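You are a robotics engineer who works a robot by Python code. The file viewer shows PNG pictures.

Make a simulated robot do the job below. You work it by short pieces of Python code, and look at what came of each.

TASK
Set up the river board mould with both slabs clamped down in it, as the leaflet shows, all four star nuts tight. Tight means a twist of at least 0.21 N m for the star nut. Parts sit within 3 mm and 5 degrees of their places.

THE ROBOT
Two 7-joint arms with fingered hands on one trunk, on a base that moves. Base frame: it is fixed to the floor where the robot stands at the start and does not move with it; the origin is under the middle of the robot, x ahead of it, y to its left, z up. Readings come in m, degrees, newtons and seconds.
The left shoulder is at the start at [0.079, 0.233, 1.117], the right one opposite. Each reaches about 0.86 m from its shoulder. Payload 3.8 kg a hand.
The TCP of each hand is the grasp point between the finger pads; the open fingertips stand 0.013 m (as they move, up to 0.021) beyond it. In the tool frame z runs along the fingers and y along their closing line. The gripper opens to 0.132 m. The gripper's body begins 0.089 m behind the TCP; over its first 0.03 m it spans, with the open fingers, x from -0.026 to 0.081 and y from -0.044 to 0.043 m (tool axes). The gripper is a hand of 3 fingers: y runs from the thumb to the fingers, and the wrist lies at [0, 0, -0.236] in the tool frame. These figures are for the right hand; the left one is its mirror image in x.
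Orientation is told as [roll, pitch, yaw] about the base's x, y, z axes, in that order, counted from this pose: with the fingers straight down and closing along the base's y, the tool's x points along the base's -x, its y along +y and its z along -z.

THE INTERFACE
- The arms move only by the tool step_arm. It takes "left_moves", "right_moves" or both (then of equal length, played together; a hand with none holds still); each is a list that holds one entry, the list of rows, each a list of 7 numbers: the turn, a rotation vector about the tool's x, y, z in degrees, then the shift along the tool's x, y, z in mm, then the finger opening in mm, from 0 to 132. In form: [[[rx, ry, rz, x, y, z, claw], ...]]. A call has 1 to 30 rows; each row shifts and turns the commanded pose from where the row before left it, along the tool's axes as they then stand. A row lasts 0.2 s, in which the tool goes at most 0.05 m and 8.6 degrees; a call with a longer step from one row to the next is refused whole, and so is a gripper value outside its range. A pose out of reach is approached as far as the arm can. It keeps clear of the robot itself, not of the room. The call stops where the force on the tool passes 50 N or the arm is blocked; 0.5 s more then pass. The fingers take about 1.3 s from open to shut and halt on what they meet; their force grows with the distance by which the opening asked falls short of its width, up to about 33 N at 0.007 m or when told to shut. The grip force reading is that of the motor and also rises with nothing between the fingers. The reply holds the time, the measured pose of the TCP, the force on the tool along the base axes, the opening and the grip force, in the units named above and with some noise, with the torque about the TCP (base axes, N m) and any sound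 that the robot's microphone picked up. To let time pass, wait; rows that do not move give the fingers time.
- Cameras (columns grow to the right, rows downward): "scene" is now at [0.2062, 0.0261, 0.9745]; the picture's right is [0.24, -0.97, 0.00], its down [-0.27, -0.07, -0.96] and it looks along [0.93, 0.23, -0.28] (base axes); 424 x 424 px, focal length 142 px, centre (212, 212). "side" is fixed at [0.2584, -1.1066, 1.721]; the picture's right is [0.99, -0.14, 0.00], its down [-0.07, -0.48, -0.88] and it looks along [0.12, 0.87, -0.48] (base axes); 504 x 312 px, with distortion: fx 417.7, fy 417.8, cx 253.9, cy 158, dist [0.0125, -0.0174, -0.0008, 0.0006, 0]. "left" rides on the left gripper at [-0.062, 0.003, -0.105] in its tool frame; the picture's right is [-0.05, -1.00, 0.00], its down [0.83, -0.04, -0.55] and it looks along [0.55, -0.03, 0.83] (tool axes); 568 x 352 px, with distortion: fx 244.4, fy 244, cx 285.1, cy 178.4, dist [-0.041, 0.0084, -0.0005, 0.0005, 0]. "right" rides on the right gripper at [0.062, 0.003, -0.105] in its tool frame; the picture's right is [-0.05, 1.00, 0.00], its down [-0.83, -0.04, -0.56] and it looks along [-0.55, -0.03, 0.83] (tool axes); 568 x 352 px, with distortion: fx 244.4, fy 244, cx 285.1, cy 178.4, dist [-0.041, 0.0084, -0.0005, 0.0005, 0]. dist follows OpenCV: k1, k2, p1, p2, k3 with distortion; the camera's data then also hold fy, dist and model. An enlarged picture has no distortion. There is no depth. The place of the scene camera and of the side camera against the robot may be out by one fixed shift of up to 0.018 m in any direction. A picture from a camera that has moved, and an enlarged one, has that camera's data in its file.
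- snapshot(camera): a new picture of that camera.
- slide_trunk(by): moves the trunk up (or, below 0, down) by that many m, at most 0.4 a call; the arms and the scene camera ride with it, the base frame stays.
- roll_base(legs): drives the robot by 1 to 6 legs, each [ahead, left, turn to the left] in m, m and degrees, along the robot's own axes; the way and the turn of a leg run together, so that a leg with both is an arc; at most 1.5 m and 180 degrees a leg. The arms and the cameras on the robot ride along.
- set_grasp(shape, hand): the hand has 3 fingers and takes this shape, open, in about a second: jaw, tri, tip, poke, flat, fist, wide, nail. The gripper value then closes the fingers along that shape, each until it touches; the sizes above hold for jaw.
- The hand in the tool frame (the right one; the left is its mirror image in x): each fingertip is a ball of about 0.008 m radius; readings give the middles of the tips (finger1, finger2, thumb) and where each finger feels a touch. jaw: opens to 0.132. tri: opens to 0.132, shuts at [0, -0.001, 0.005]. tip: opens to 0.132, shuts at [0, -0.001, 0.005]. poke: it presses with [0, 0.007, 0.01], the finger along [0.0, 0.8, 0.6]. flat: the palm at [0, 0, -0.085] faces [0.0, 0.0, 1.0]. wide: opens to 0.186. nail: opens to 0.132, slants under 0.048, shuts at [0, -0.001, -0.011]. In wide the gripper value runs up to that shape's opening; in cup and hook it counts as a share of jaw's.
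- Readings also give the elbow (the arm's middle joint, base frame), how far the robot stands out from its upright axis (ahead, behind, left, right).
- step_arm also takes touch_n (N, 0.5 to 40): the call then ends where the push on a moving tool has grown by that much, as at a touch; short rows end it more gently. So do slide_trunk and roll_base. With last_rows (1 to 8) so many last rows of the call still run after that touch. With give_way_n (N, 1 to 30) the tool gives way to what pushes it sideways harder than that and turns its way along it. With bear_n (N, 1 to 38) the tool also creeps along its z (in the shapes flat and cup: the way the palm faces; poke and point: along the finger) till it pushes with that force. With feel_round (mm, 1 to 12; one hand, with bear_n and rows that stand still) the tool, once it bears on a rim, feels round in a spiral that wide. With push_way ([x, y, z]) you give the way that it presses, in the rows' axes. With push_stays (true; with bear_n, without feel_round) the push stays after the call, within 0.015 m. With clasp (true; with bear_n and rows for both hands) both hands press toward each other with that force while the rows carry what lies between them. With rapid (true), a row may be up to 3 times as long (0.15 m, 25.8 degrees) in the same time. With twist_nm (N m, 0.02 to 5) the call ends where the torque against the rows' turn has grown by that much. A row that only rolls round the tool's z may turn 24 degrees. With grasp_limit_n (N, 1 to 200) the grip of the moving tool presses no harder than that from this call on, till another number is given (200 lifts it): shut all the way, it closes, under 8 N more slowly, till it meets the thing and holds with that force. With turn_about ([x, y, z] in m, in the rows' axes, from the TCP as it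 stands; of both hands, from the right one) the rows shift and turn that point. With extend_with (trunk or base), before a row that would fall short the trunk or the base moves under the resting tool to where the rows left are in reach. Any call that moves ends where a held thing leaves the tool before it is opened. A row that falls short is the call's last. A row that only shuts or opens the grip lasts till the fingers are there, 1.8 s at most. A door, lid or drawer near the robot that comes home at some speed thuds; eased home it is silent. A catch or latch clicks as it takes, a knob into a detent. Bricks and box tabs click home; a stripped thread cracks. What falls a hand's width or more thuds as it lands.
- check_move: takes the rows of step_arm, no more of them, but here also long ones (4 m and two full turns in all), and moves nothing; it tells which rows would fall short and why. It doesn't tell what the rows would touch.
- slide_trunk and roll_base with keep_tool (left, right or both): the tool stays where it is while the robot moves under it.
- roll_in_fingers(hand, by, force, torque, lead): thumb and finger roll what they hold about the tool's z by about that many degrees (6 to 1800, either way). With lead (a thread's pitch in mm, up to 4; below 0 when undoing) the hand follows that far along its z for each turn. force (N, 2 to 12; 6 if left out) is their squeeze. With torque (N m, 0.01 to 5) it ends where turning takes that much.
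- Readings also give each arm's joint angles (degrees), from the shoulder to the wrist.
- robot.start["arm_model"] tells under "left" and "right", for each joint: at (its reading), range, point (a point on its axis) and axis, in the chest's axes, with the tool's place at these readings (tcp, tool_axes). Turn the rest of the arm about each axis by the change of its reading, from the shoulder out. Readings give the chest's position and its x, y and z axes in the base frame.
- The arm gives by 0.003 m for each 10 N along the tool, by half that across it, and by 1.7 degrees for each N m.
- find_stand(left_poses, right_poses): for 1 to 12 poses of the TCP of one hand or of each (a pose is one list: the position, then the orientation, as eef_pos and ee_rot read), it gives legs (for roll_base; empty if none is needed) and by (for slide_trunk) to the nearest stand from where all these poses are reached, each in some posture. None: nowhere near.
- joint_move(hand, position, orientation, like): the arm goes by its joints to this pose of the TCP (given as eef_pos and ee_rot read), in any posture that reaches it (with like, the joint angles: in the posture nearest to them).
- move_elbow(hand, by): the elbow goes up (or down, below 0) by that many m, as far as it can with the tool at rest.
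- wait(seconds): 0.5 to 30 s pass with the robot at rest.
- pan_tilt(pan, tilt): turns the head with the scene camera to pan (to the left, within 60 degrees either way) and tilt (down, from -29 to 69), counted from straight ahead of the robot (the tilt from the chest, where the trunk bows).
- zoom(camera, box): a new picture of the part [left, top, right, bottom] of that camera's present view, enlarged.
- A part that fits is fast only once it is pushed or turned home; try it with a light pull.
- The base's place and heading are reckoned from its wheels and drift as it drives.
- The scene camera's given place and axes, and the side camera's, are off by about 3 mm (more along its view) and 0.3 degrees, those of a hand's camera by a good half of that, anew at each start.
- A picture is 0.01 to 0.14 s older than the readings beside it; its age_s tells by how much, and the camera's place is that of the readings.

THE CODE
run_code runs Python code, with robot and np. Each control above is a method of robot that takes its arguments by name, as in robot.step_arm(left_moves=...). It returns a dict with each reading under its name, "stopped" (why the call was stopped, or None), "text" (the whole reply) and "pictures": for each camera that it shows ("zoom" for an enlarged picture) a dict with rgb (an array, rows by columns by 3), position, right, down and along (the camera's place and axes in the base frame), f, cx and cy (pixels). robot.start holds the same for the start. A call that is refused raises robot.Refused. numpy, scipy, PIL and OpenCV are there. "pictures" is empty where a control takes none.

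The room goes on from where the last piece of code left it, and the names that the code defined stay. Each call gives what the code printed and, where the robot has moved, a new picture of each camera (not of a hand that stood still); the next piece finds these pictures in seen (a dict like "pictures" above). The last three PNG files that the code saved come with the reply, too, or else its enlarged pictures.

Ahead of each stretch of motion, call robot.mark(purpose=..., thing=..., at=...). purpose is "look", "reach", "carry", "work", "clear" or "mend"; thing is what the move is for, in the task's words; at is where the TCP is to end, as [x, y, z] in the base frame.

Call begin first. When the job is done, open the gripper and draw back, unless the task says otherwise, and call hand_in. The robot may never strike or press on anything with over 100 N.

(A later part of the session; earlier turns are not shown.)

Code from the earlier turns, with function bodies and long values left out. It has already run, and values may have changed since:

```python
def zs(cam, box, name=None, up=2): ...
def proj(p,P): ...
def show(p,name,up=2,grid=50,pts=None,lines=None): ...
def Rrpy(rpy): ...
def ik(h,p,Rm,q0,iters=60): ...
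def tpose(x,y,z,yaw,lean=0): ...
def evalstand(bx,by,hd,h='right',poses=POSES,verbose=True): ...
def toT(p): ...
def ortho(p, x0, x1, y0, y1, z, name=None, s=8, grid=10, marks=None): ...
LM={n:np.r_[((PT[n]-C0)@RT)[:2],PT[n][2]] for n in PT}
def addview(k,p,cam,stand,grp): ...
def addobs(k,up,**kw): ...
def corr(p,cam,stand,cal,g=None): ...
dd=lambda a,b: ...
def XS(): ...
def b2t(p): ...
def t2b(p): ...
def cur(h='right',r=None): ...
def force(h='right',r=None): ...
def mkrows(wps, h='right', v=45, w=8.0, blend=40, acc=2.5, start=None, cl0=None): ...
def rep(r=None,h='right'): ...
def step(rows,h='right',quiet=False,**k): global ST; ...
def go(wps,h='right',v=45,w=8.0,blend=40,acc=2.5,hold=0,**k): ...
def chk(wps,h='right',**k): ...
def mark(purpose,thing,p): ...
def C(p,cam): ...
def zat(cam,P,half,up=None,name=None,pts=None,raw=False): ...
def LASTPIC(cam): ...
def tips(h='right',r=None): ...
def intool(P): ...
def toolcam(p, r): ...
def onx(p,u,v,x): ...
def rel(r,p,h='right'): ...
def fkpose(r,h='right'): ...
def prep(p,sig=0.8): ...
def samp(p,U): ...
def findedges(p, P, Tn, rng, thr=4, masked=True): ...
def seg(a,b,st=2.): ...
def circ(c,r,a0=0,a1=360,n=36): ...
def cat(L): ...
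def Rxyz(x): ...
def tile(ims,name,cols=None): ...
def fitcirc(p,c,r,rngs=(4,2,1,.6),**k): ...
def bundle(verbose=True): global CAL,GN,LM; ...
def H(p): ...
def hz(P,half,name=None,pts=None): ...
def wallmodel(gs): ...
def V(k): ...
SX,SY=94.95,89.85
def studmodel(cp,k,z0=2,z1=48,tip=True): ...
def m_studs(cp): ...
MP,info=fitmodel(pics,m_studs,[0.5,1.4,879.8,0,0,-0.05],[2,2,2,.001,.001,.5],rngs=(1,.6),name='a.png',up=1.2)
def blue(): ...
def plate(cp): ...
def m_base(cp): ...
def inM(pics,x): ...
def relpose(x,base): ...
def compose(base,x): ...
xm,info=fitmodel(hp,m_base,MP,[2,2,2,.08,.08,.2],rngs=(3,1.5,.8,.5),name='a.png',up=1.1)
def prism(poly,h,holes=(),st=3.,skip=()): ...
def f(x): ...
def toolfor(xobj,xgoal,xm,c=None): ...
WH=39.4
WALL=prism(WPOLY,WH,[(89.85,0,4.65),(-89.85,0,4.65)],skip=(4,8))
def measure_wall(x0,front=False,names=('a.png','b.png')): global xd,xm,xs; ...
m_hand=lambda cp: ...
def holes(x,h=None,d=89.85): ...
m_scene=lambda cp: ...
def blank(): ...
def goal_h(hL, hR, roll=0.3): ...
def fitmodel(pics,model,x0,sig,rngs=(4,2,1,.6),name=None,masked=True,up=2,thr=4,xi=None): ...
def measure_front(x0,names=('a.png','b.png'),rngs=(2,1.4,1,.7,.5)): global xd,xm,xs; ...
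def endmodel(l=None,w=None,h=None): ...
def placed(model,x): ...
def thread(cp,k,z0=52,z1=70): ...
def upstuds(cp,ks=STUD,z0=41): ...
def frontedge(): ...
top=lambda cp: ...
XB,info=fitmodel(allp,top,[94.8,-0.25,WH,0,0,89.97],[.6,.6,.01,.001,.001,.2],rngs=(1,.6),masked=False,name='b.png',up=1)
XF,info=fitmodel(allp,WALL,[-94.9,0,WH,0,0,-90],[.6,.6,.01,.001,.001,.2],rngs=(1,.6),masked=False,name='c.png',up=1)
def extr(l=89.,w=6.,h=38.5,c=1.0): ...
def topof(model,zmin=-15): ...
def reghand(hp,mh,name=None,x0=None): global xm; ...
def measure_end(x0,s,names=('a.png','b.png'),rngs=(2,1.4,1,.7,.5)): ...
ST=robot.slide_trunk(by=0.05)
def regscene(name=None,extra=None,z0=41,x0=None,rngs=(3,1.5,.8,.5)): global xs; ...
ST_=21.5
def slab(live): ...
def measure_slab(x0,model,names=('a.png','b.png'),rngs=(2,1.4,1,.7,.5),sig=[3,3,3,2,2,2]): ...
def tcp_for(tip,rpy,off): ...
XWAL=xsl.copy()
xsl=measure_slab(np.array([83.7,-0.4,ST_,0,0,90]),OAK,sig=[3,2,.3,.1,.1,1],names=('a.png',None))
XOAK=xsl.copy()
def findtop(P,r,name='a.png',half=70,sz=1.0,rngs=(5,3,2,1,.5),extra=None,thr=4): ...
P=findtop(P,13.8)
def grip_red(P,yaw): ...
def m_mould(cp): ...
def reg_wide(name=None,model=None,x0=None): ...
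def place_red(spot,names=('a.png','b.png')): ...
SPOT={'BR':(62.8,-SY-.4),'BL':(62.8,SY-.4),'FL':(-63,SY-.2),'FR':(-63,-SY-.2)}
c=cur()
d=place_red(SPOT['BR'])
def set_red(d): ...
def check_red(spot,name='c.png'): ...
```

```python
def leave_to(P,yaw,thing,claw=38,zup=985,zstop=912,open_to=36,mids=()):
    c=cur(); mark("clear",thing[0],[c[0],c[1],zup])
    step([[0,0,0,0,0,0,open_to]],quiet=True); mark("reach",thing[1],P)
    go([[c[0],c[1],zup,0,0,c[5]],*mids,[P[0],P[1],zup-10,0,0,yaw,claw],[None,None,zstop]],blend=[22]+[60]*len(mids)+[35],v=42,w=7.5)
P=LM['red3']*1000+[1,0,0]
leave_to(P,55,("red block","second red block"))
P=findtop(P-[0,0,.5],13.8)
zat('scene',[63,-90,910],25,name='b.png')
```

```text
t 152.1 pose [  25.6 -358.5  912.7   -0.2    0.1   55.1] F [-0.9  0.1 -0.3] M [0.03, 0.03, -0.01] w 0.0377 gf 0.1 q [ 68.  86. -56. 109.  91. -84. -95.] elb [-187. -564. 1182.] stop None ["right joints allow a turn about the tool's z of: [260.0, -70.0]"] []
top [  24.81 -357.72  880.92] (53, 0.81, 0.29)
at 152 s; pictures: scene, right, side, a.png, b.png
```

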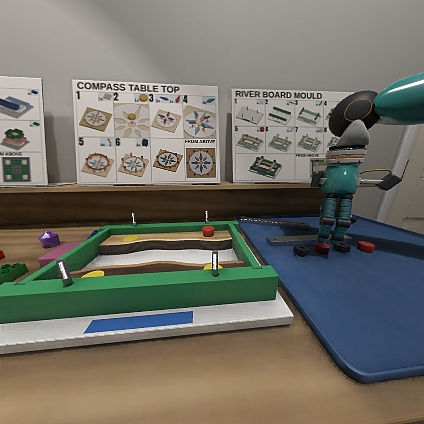

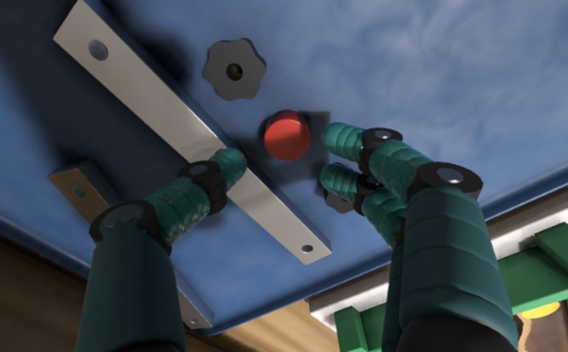

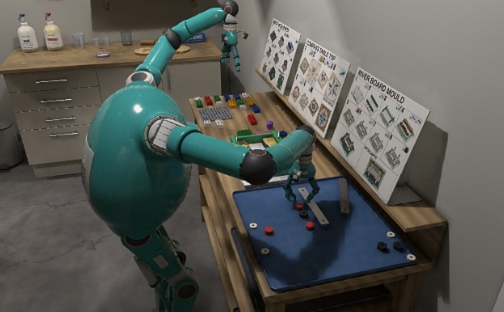

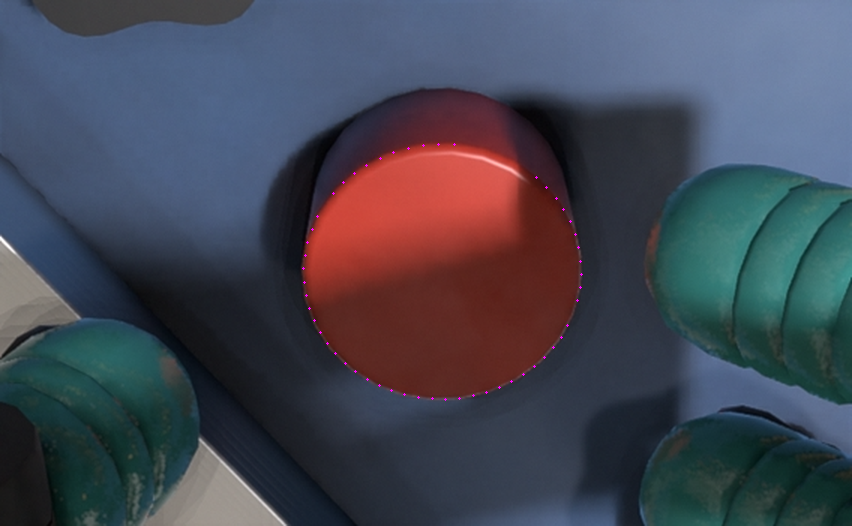

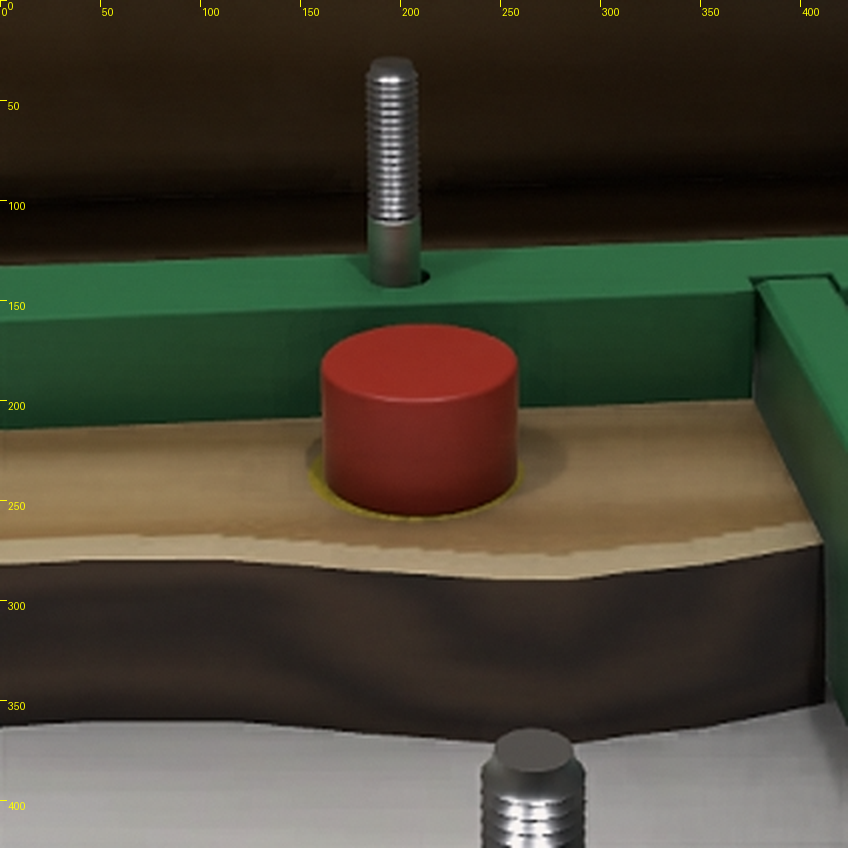

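```python
print(cur(), P)
```

```text
[  25.6299 -358.5457  912.7      -0.2       0.1      55.0682] [  24.8124 -357.7196  880.9161]
at 152 s; pictures: none, as the robot has not moved
```

```python
mark("reach","red block",P)
grip_red(P,55)
print(cur(),ST['right_gripper'] if 'right_gripper' in ST else [k for k in ST.keys()])
```

```text
t 154.8 pose [  27.7 -360.   881.9   -0.3    0.2   55.1] F [-0.2 -0.1  0. ] M [0.0, -0.04, -0.03] w 0.0201 gf 13.9 q [ 65.  84. -57. 108.  88. -81. -95.] elb [-185. -566. 1164.] stop None ["right joints allow a turn about the tool's z of: [260.0, -70.0]"] [('right_touch', [[0.0077, 0.013, 0.005], [-0.0081, 0.0126, 0.0046], [-0.0002, -0.0118, 0.0036]])]
[[0.0117, 0.0175, 0.005], [-0.0125, 0.0164, 0.0042], [-0.0005, -0.018, 0.0028]]
[  27.7449 -360.0479  881.9      -0.3       0.2      55.0682] ['stopped', 'text', 'clock', 'left_eef_pos', 'left_ee_rot', 'left_force', 'left_moment', 'left_grip_width', 'left_finger_force', 'left_shape', 'left_fingertips', 'left_joint angles', 'left_elbow', 'right_eef_pos', 'right_ee_rot', 'right_force', 'right_moment', 'right_grip_width', 'right_finger_force', 'right_shape', 'right_fingertips', 'right_touch', 'right_joint angles', 'right_elbow', "right joints allow a turn about the tool's z of", 'trunk travel left (down, up)', 'robot x, y, heading', 'stands out', 'chest position', 'chest axes', 'head pan, tilt', 'pictures']
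at 155 s; pictures: scene, right, side
```

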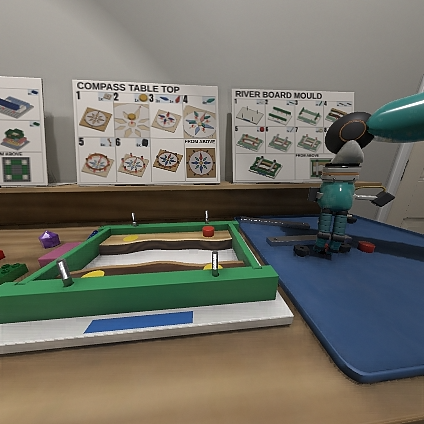

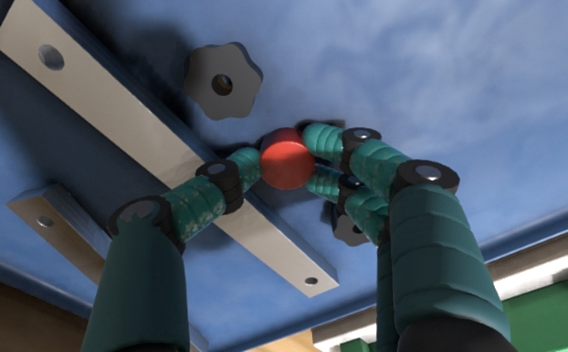

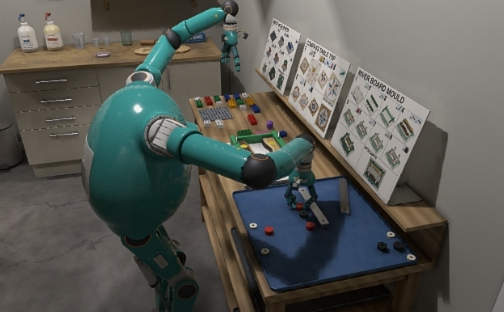

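```python
mark("carry","red block",[64,92,918])
go([[27.7,-360,992,0,0,50],[45,-100,992,0,0,30],[64.5,90.5,985,0,0,15],[None,None,931]],v=42,w=7.5,blend=[35,60,22])
d=place_red(SPOT['BL'])
```

```text
t 158.7 pose [ 64.7  91.9 932.7   0.3   0.2  15.1] F [ 0.5 -0.5 -0.1] M [0.0, -0.02, 0.02] w 0.0201 gf 13.6 q [103.  12. -68.  48.  84. -92. -38.] elb [ -80. -171. 1161.] stop None ["right joints allow a turn about the tool's z of: [210.0, -130.0]"] [('right_touch', [[0.0081, 0.0121, 0.0052], [-0.0078, 0.0123, 0.0055], [-0.0001, -0.0124, 0.0044]])]
hand [ 0.9   0.47  1.29 -0.01 -0.    0.15] (280, 0.88, 0.24)
top [ 65.28  92.88 931.31] (34, 0.53, 0.95)
to go [ -1.16  -1.36 -11.89]
at 159 s; pictures: scene, right, side, b.png, a.png
```

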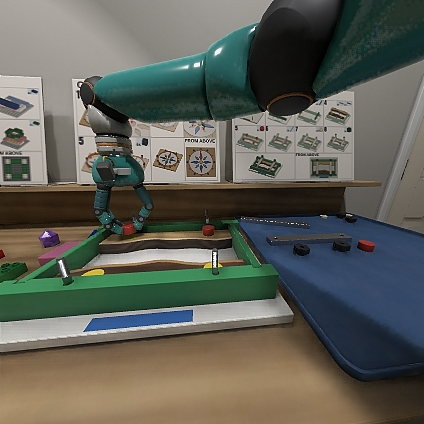

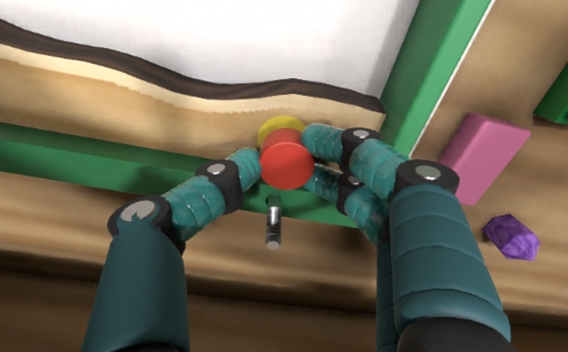

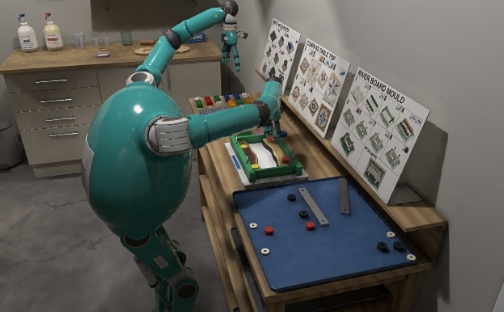

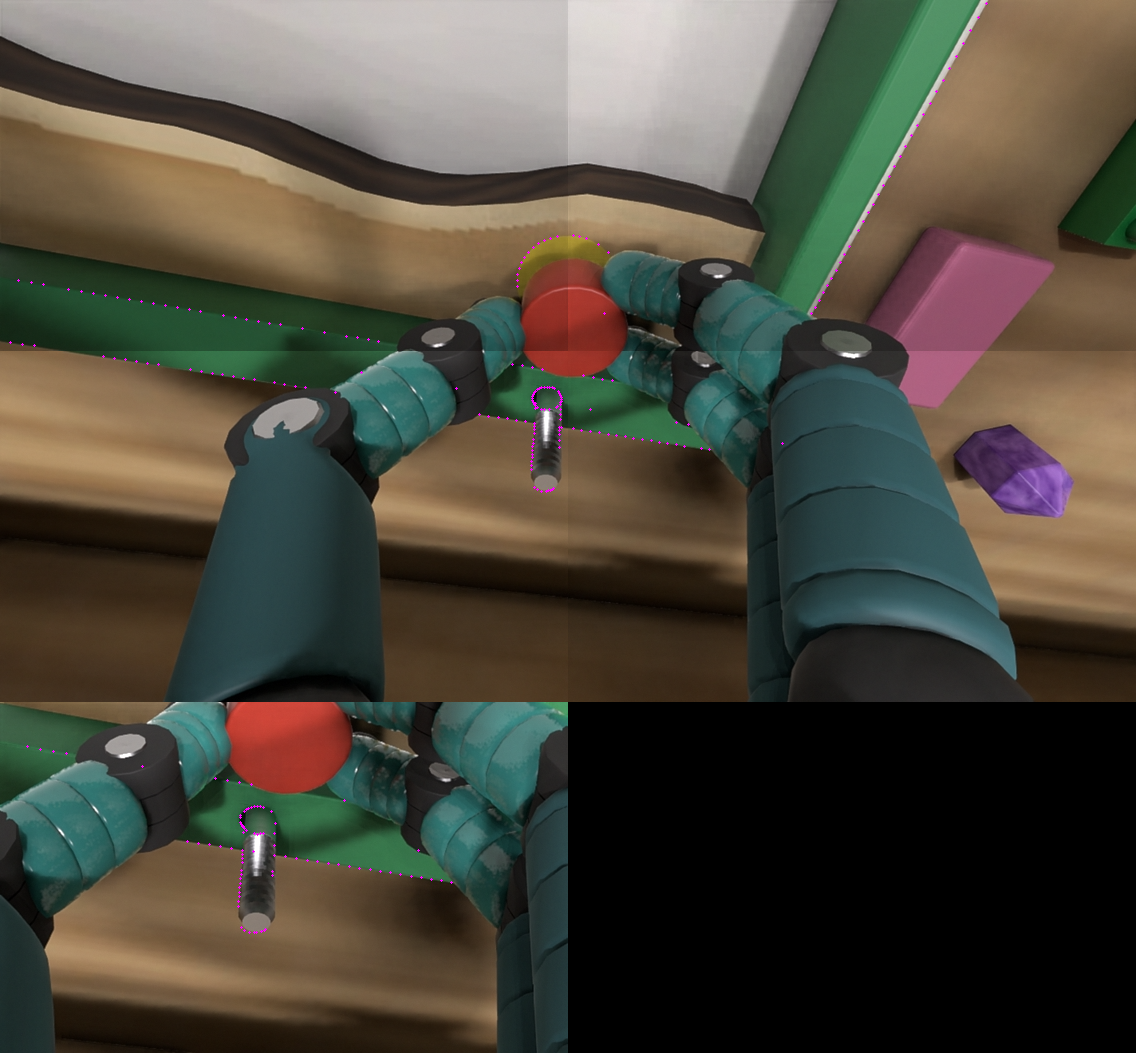

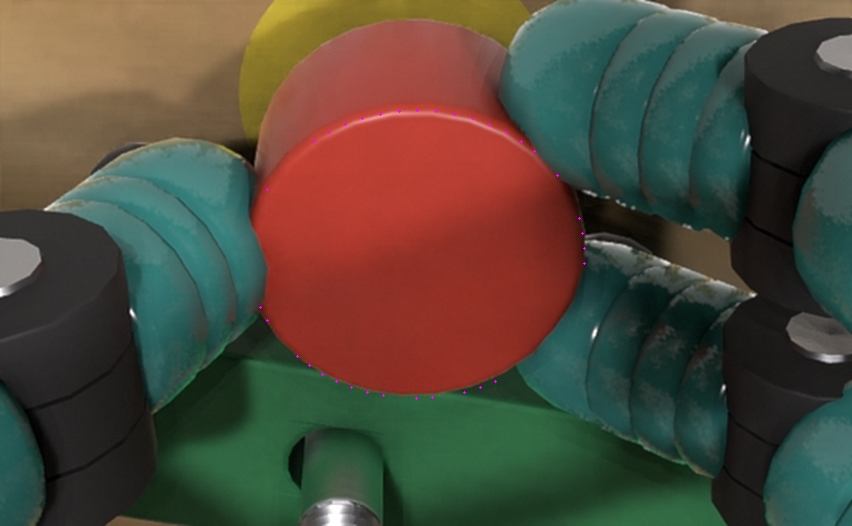

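```python
set_red(d); e=check_red(SPOT['BL'])
```

```text
t 160.7 pose [ 63.7  89.3 919.7   0.5   0.2  15. ] F [-0.6  0.1  0.8] M [-0.01, -0.01, 0.01] w 0.0204 gf 14.2 q [102.  12. -68.  50.  84. -91. -38.] elb [ -76. -175. 1154.] stop stopped in row 6 (right hand): the force on the tool changed by as much as was asked; the commanded pose now lies on the row's line, as far along as the tool got ["right joints allow a turn about the tool's z of: [210.0, -130.0]", "stopped in row 6 (right hand): the force on the tool changed by as much as was asked; the commanded pose now lies on the row's line, as far along as the tool got"] [('right_touch', [[0.0075, 0.0121, 0.0056], [-0.0083, 0.0123, 0.0046], [0.0, -0.0121, 0.004]])]
hand [ 1.16  0.55  0.13 -0.01 -0.01  0.04] (231, 0.89, 0.31)
top [ 63.37  89.87 919.47] (34, 0.71, 0.41)
error [-1.18 -1.61  1.21]
at 161 s; pictures: scene, right, side, c.png
```

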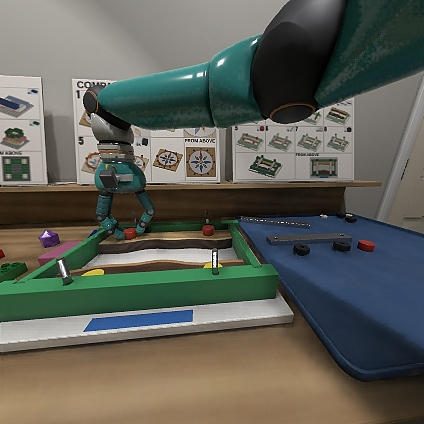

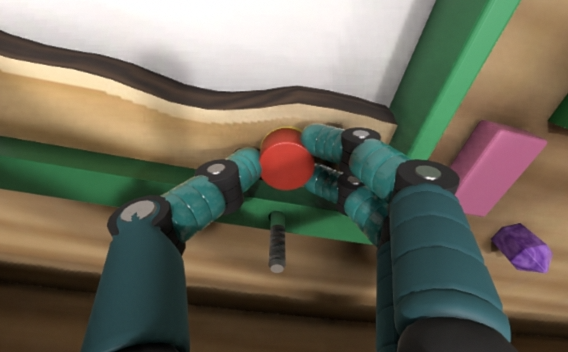

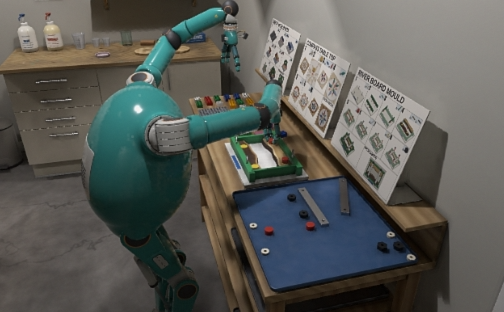

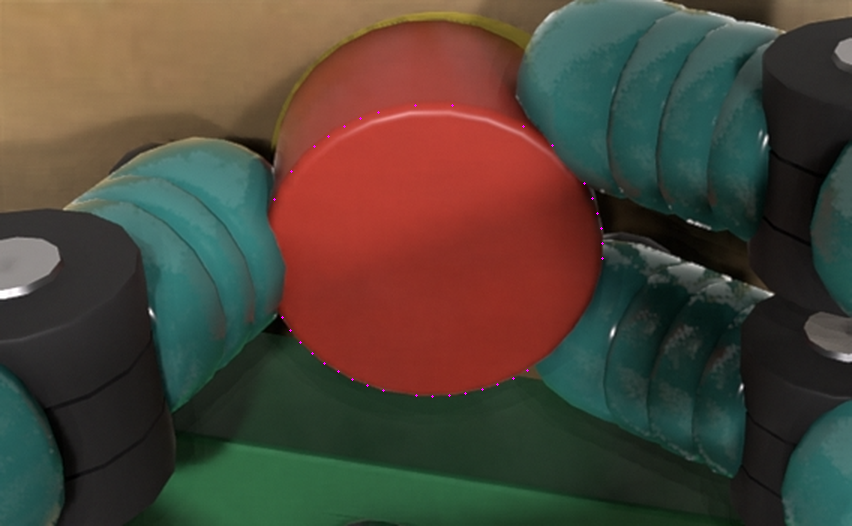

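```python
print(ST_)
q=hz([63,90,903],40,'a.png')
```

```text
21.5
at 161 s; pictures: a.png
```

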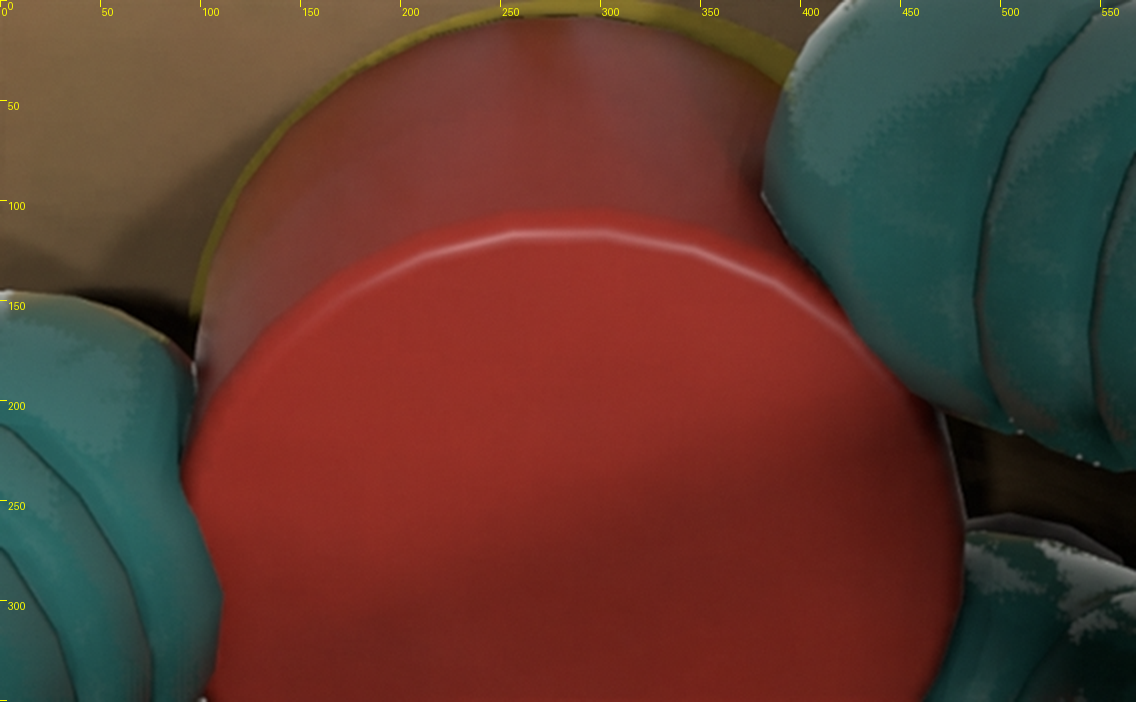

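```python
P=np.array([20.8,-476.1,880.5])
leave_to(P,-15,("red block","red block"),claw=38,zup=990,zstop=912,open_to=36)
P=findtop(P+[.5,1.5,0],13.8)
```

```text
t 165.9 pose [  18.2 -475.5  913.1   -0.2   -0.1  -14.8] F [1.  0.4 1.3] M [0.01, -0.02, -0.01] w 0.0381 gf 0.0 q [ 59.  99. -55. 103.  98. -76. -45.] elb [-246. -595. 1216.] stop None ["right joints allow a turn about the tool's z of: [210.0, -120.0]"] []
top [  19.66 -468.85  880.8 ] (49, 0.92, 0.23)
at 166 s; pictures: scene, right, side, a.png
```

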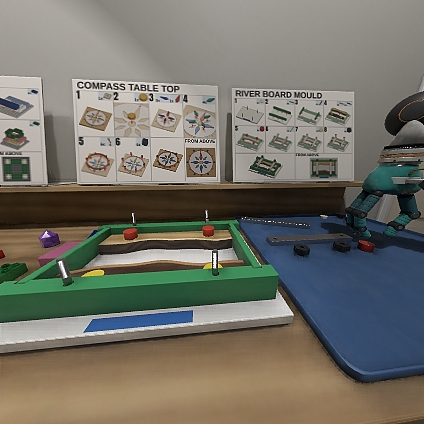

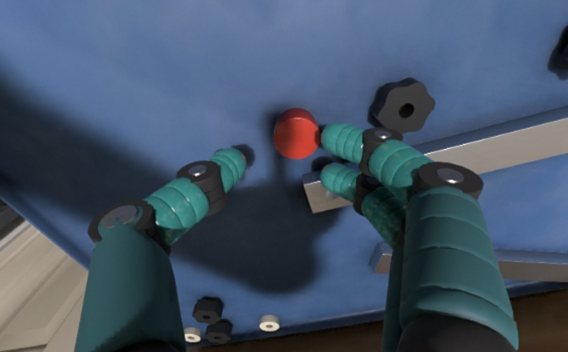

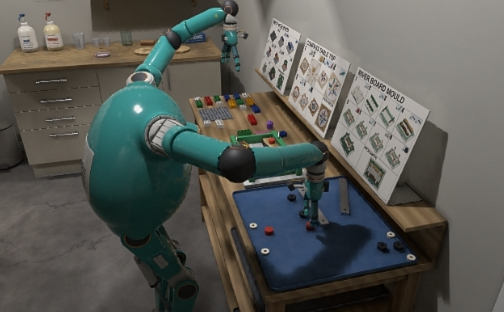

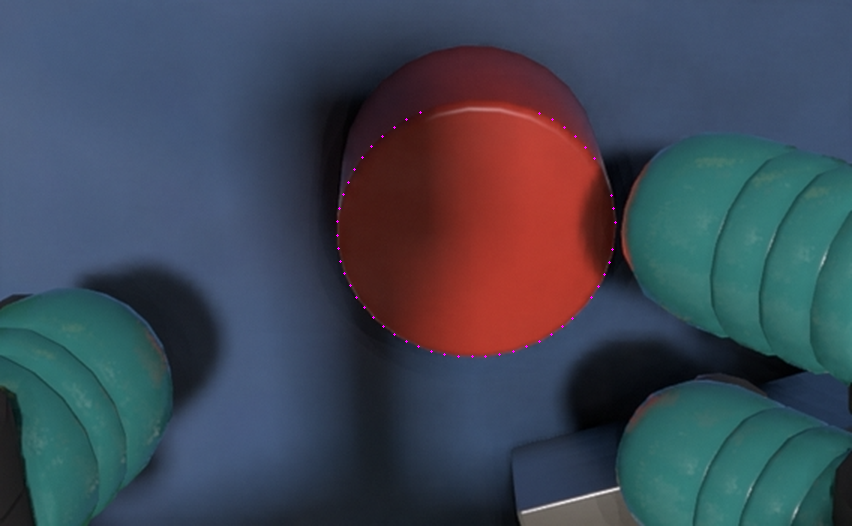

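```python
KEEP={}
KEEP['far1']=H(zs('right',[165,270,297,352]))
KEEP['bars1']=H(zs('right',[290,100,568,272]))
KEEP['bars2']=H(zs('right',[350,200,568,335]))
KEEP['nutB']=H(zs('right',[350,70,460,138]))
show(KEEP['far1'],'a.png',2,pts=np.array([LM[k] for k in ['w3','w4','nutC','nutD']]))
show(KEEP['nutB'],'b.png',2)
print(LM.keys())
```

```text
dict_keys(['FRfoot', 'FRtip', 'FLfoot', 'BRfoot', 'BRtip', 'BLfoot', 'BLtip', 'blueRF', 'blueRB', 'blueLF', 'blueLB', 'cFR', 'cBR', 'yl', 'yr', 'red1', 'red2', 'red3', 'red4', 'w1', 'w2', 'w3', 'nutA', 'nutB', 'nutC', 'nutD', 'b1R', 'b1L', 'b2R', 'b2L', 'WAn', 'WAf', 'WBn', 'WBf', 'oyn', 'oyf', 'oak_n_s', 'oak_n_w', 'oak_f_s', 'oak_f_w', 'wal_r_s', 'wal_l_s', 'wal_l_w', 'E1_r_f', 'E1_r_b', 'E1_l_f', 'E1_l_b', 'E2_n_r', 'E2_n_l', 'E2_f_r', 'E2_f_l', 'WA_n_r', 'WA_n_l', 'WA_f_r', 'WA_f_l', 'WB_n_r', 'WB_n_l', 'WB_f_r', 'WB_f_l', 'w4', 'FLtip', 'cBL'])
at 166 s; pictures: a.png, b.png
```

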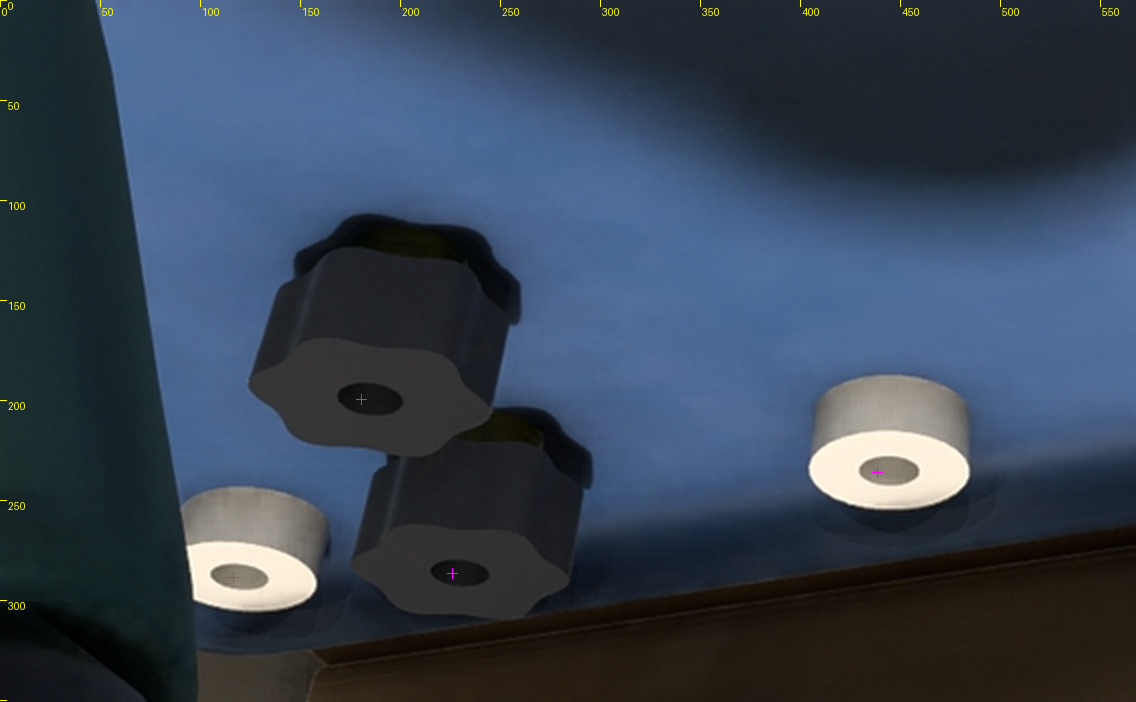

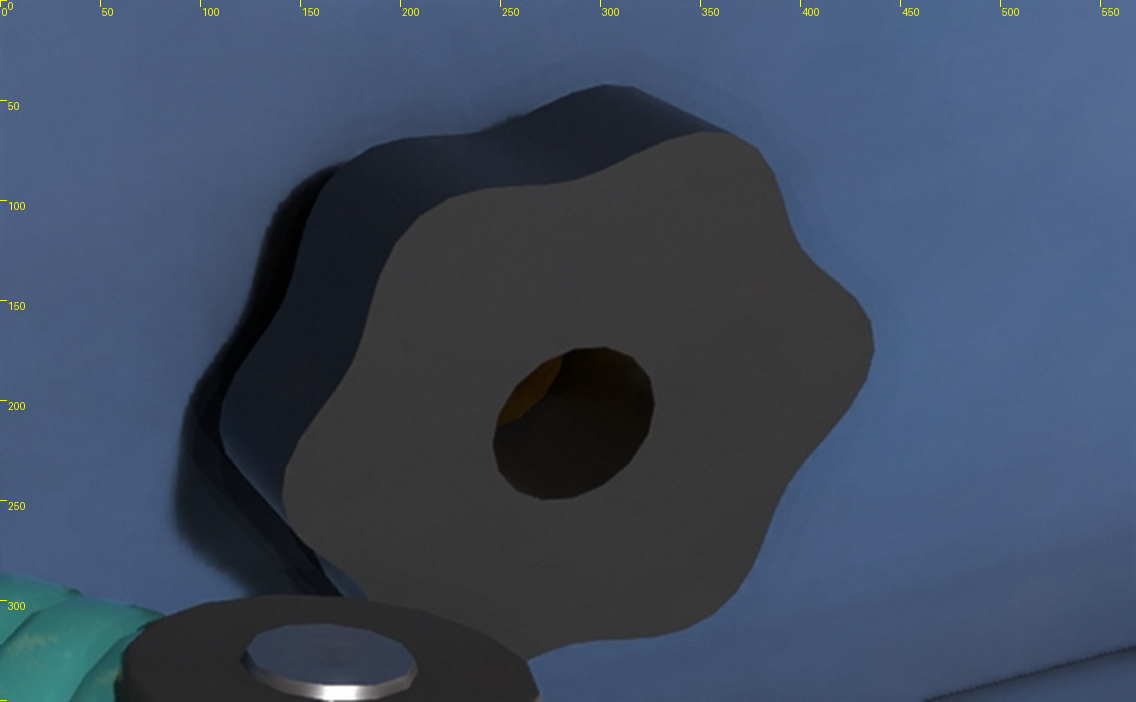

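```python
grip_red(P,-15)
assert 0.017<ST['right_grip_width']<0.024
mark("carry","red block",[-62,92,918])
go([[19,-465,992,0,0,-15],[-61.5,90.5,990,0,0,-15],[None,None,931]],v=44,w=7.5,blend=[45,24])
d=place_red(SPOT['FL'])
```

```text
t 168.5 pose [  19.  -471.   883.6   -0.2   -0.2  -15.3] F [-0.6 -0.2  0.8] M [0.01, 0.0, -0.01] w 0.019 gf 10.5 q [ 61.  98. -61. 103.  96. -72. -43.] elb [-237. -593. 1206.] stop None ["right joints allow a turn about the tool's z of: [210.0, -120.0]"] [('right_touch', [[0.0071, 0.0121, 0.0045], [-0.0081, 0.011, 0.0064], [-0.0006, -0.0129, 0.0041]])]
[[0.0119, 0.017, 0.0052], [-0.0116, 0.0161, 0.0054], [-0.0002, -0.0201, 0.0041]]
t 172.7 pose [-61.   91.8 933.4   0.3   0.1 -14.7] F [0.4 0.1 0.3] M [-0.02, 0.02, -0.04] w 0.0197 gf 14.1 q [100.  19. -69.  84.  85. -94.  19.] elb [ -70. -210. 1152.] stop None ["right joints allow a turn about the tool's z of: [160.0, -190.0]"] [('right_touch', [[0.0073, 0.0119, 0.0046], [-0.0091, 0.012, 0.0049], [-0.0002, -0.0129, 0.0041]])]
hand [-1.6   2.53  2.   -0.07 -0.04  0.11] (652, 0.85, 0.32)
top [-61.1   91.77 932.84] (24, 0.54, 0.43)
to go [ -3.06   1.82 -12.85]
at 173 s; pictures: scene, right, side, b.png, a.png
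```

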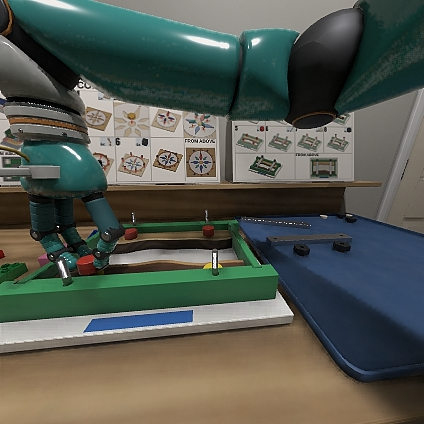

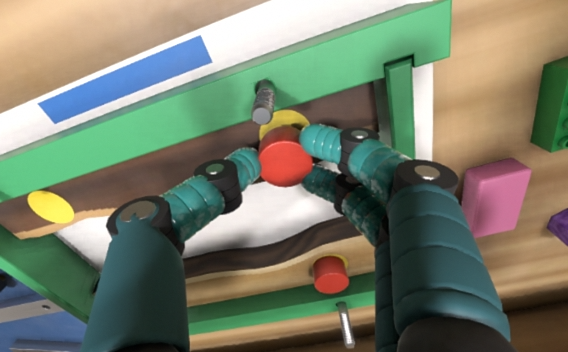

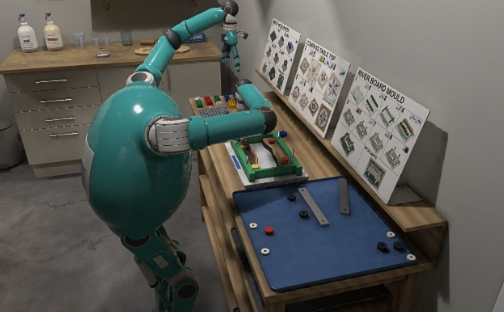

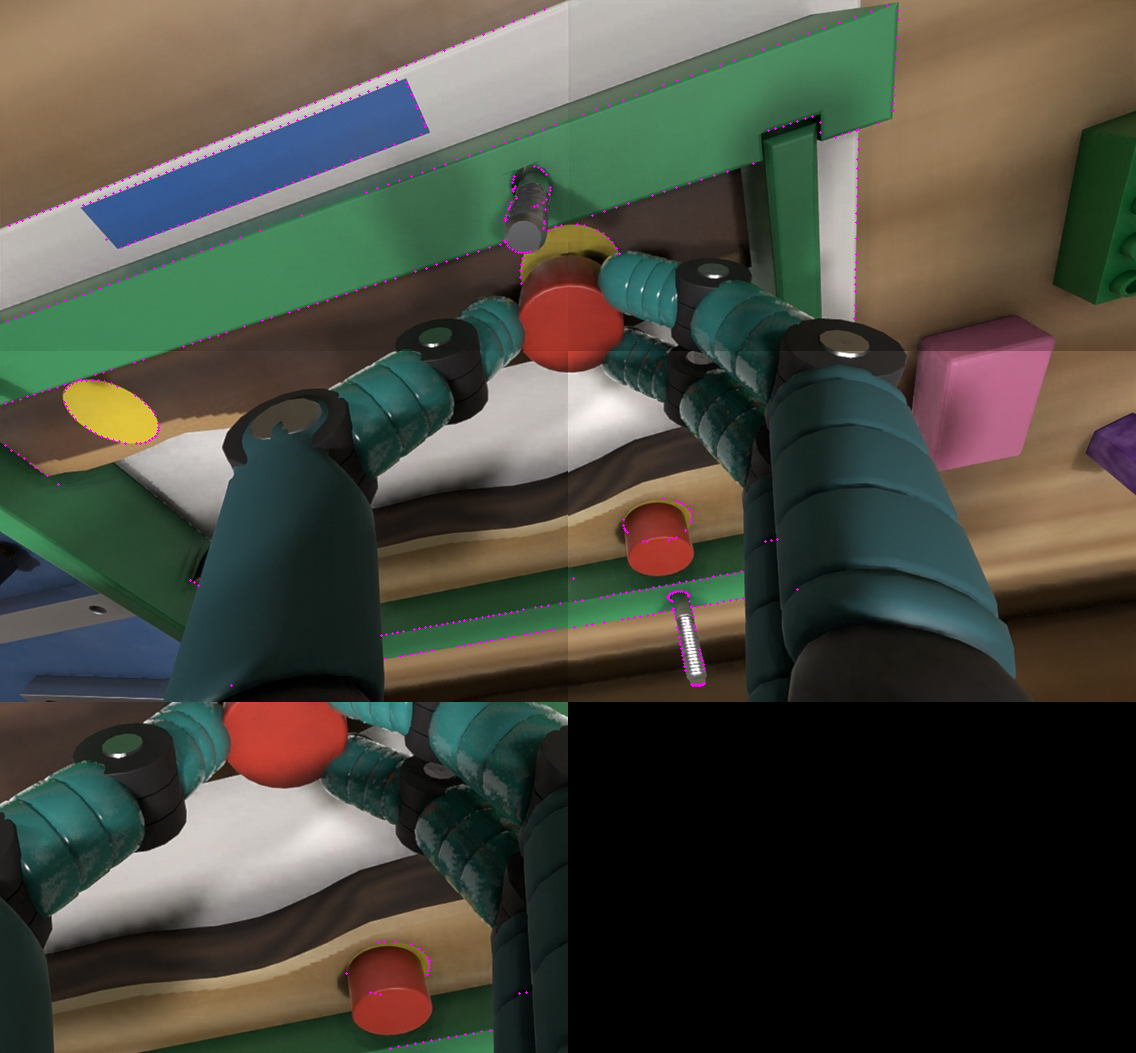

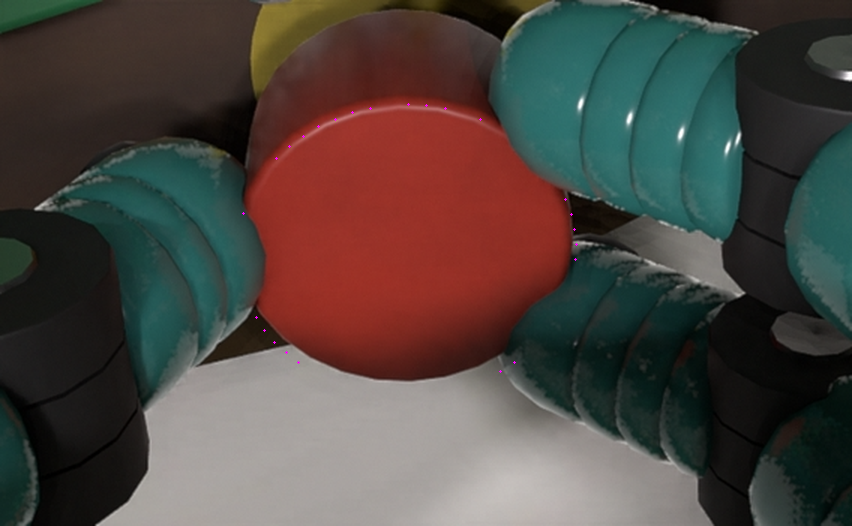

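```python
def redmodel(cp):
    a=np.degrees(np.arctan2(cp[1],cp[0]))
    return cat([circ([0,0,0],13.8,a+75,a+285,n=40),circ([0,0,-17],13.9,a-70,a+70,n=30)])
def fitred(P0,name='a.png',sz=2):
    q=hz(P0+[0,0,-5],75)
    x,info=fitmodel([q],redmodel,list(P0)+[0,0,0],[3,3,sz,2,2,1e-3],rngs=(3,2,1,.5,.4),name=name,up=1.5); print('red',x.round(2),info); return x
c=cur(); xr=fitred(c[:3]+[0,0,-3.0])
goal=compose(xm,np.array([*SPOT['FL'],ST_+17.0,0,0,0]))[:3]; d=goal-xr[:3]; print(d)
```

```text
red [-61.28  91.66 930.87  -0.32   0.33  -0.  ] (42, 0.93, 0.24)
[ -2.8741   1.9403 -10.8846]
at 173 s; pictures: a.png
```

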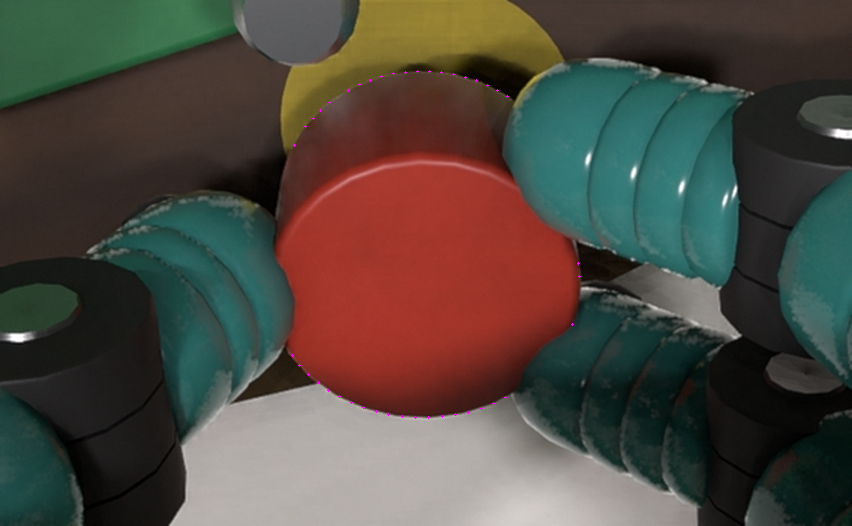

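```python
set_red(d)
def check_red2(spot,dz=-1.5):
    reg_wide(); c=cur(); xr=fitred(c[:3]+[0,0,dz],'c.png')
    e=relpose(np.r_[xr[:3],0,0,0],xm)[:3]-[*spot,ST_+17]; print('error',e.round(2)); return e
e=check_red2(SPOT['FL'],-2.5)
```

```text
t 174.6 pose [-63.4  93.7 921.3   0.4   0.2 -14.8] F [-0.5  0.4  0.6] M [-0.02, -0.02, -0.01] w 0.0199 gf 13.8 q [ 99.  18. -69.  84.  84. -93.  20.] elb [ -67. -208. 1143.] stop stopped in row 6 (right hand): the force on the tool changed by as much as was asked; the commanded pose now lies on the row's line, as far along as the tool got ["right joints allow a turn about the tool's z of: [160.0, -190.0]", "stopped in row 6 (right hand): the force on the tool changed by as much as was asked; the commanded pose now lies on the row's line, as far along as the tool got"] [('right_touch', [[0.0077, 0.0111, 0.0044], [-0.0083, 0.0111, 0.0055], [0.0006, -0.0132, 0.0044]])]
hand [-1.49  1.63  0.85 -0.04 -0.08 -0.02] (543, 0.88, 0.32)
red [-66.37  94.2  923.03   0.71   0.47   0.  ] (37, 0.49, 1.01)
error [-2.5   1.39  4.19]
at 175 s; pictures: scene, right, side, c.png
```

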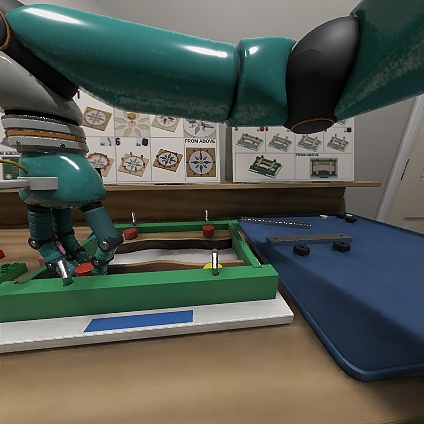

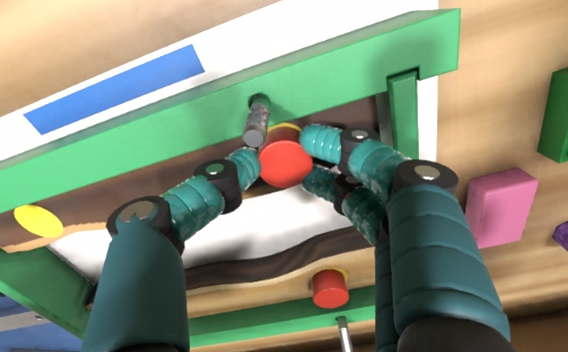

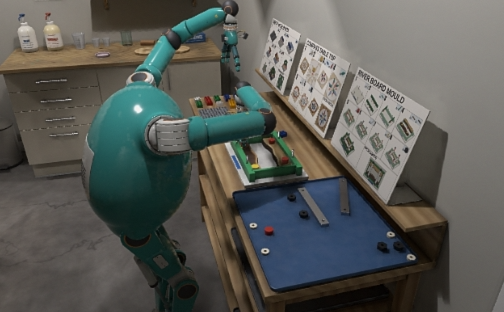

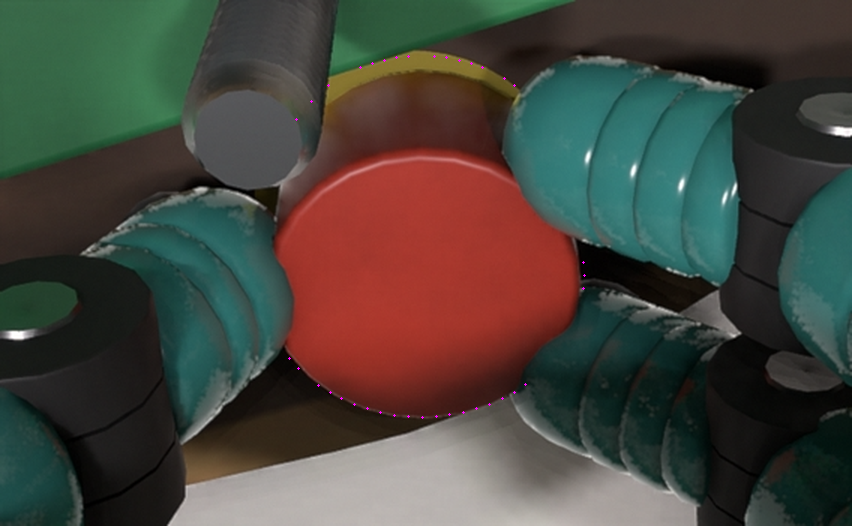

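```python
def rimwidth(spot,name='a.png',a0=-80,a1=80):
    Pc=compose(xm,np.array([*spot,ST_,0,0,0]))[:3]; q=hz(Pc,60); show(q,name,1.5)
    cp=q['position']*1000-Pc; a=np.degrees(np.arctan2(cp[1],cp[0])); out=[]
    rr=np.arange(9,21,0.05)
    for t in np.arange(a+a0,a+a1+1,10):
        pts=Pc+np.outer(rr,[np.cos(np.radians(t)),np.sin(np.radians(t)),0]); V=samp(q,proj(q,pts/1000))
        y=(V[:,1]>0.72*V[:,0])&(V[:,2]<0.5*V[:,1])&(V[:,0]>35)&(V[:,0]>0.9*V[:,1])
        if y.sum()>2: out.append((round(t%360),rr[y].min().round(2),rr[y].max().round(2)))
    out=np.array(out); print(out); return out
o=rimwidth(SPOT['FL'])
```

```text
[[122.    14.35  15.3 ]
 [132.    13.95  15.5 ]
 [142.    13.9   15.5 ]
 [152.    13.8   15.55]
 [162.    13.65  15.75]
 [172.    13.45  15.15]
 [182.    13.3   15.  ]
 [192.    13.15  15.3 ]
 [202.    12.9   13.2 ]]
at 175 s; pictures: a.png
```

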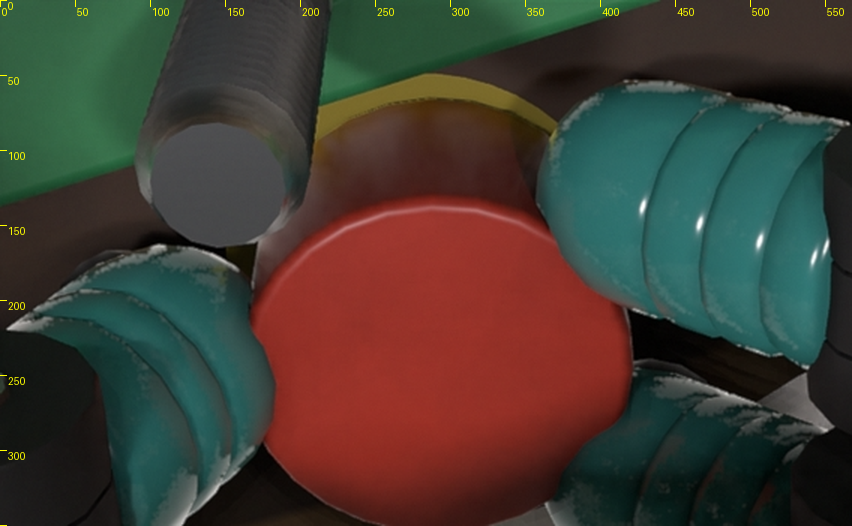

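```python
P=np.array([-117.4,-456,880.5])
leave_to(P,-15,("red block","red block"),claw=38,zup=992,zstop=910,open_to=36)
P=findtop(P,13.8,rngs=(8,5,3,2,1,.5))
```

```text
t 180.0 pose [-119.5 -457.1  911.2   -0.1    0.1  -14.8] F [ 0.3 -0.3  0.5] M [-0.02, 0.0, -0.03] w 0.0379 gf 0.1 q [ 55. 121. -64. 133. 100. -59. -36.] elb [-339. -594. 1297.] stop None ["right joints allow a turn about the tool's z of: [210.0, -130.0]"] []
top [-118.59 -458.96  880.67] (44, 1.0, 0.21)
at 180 s; pictures: scene, right, side, a.png
```

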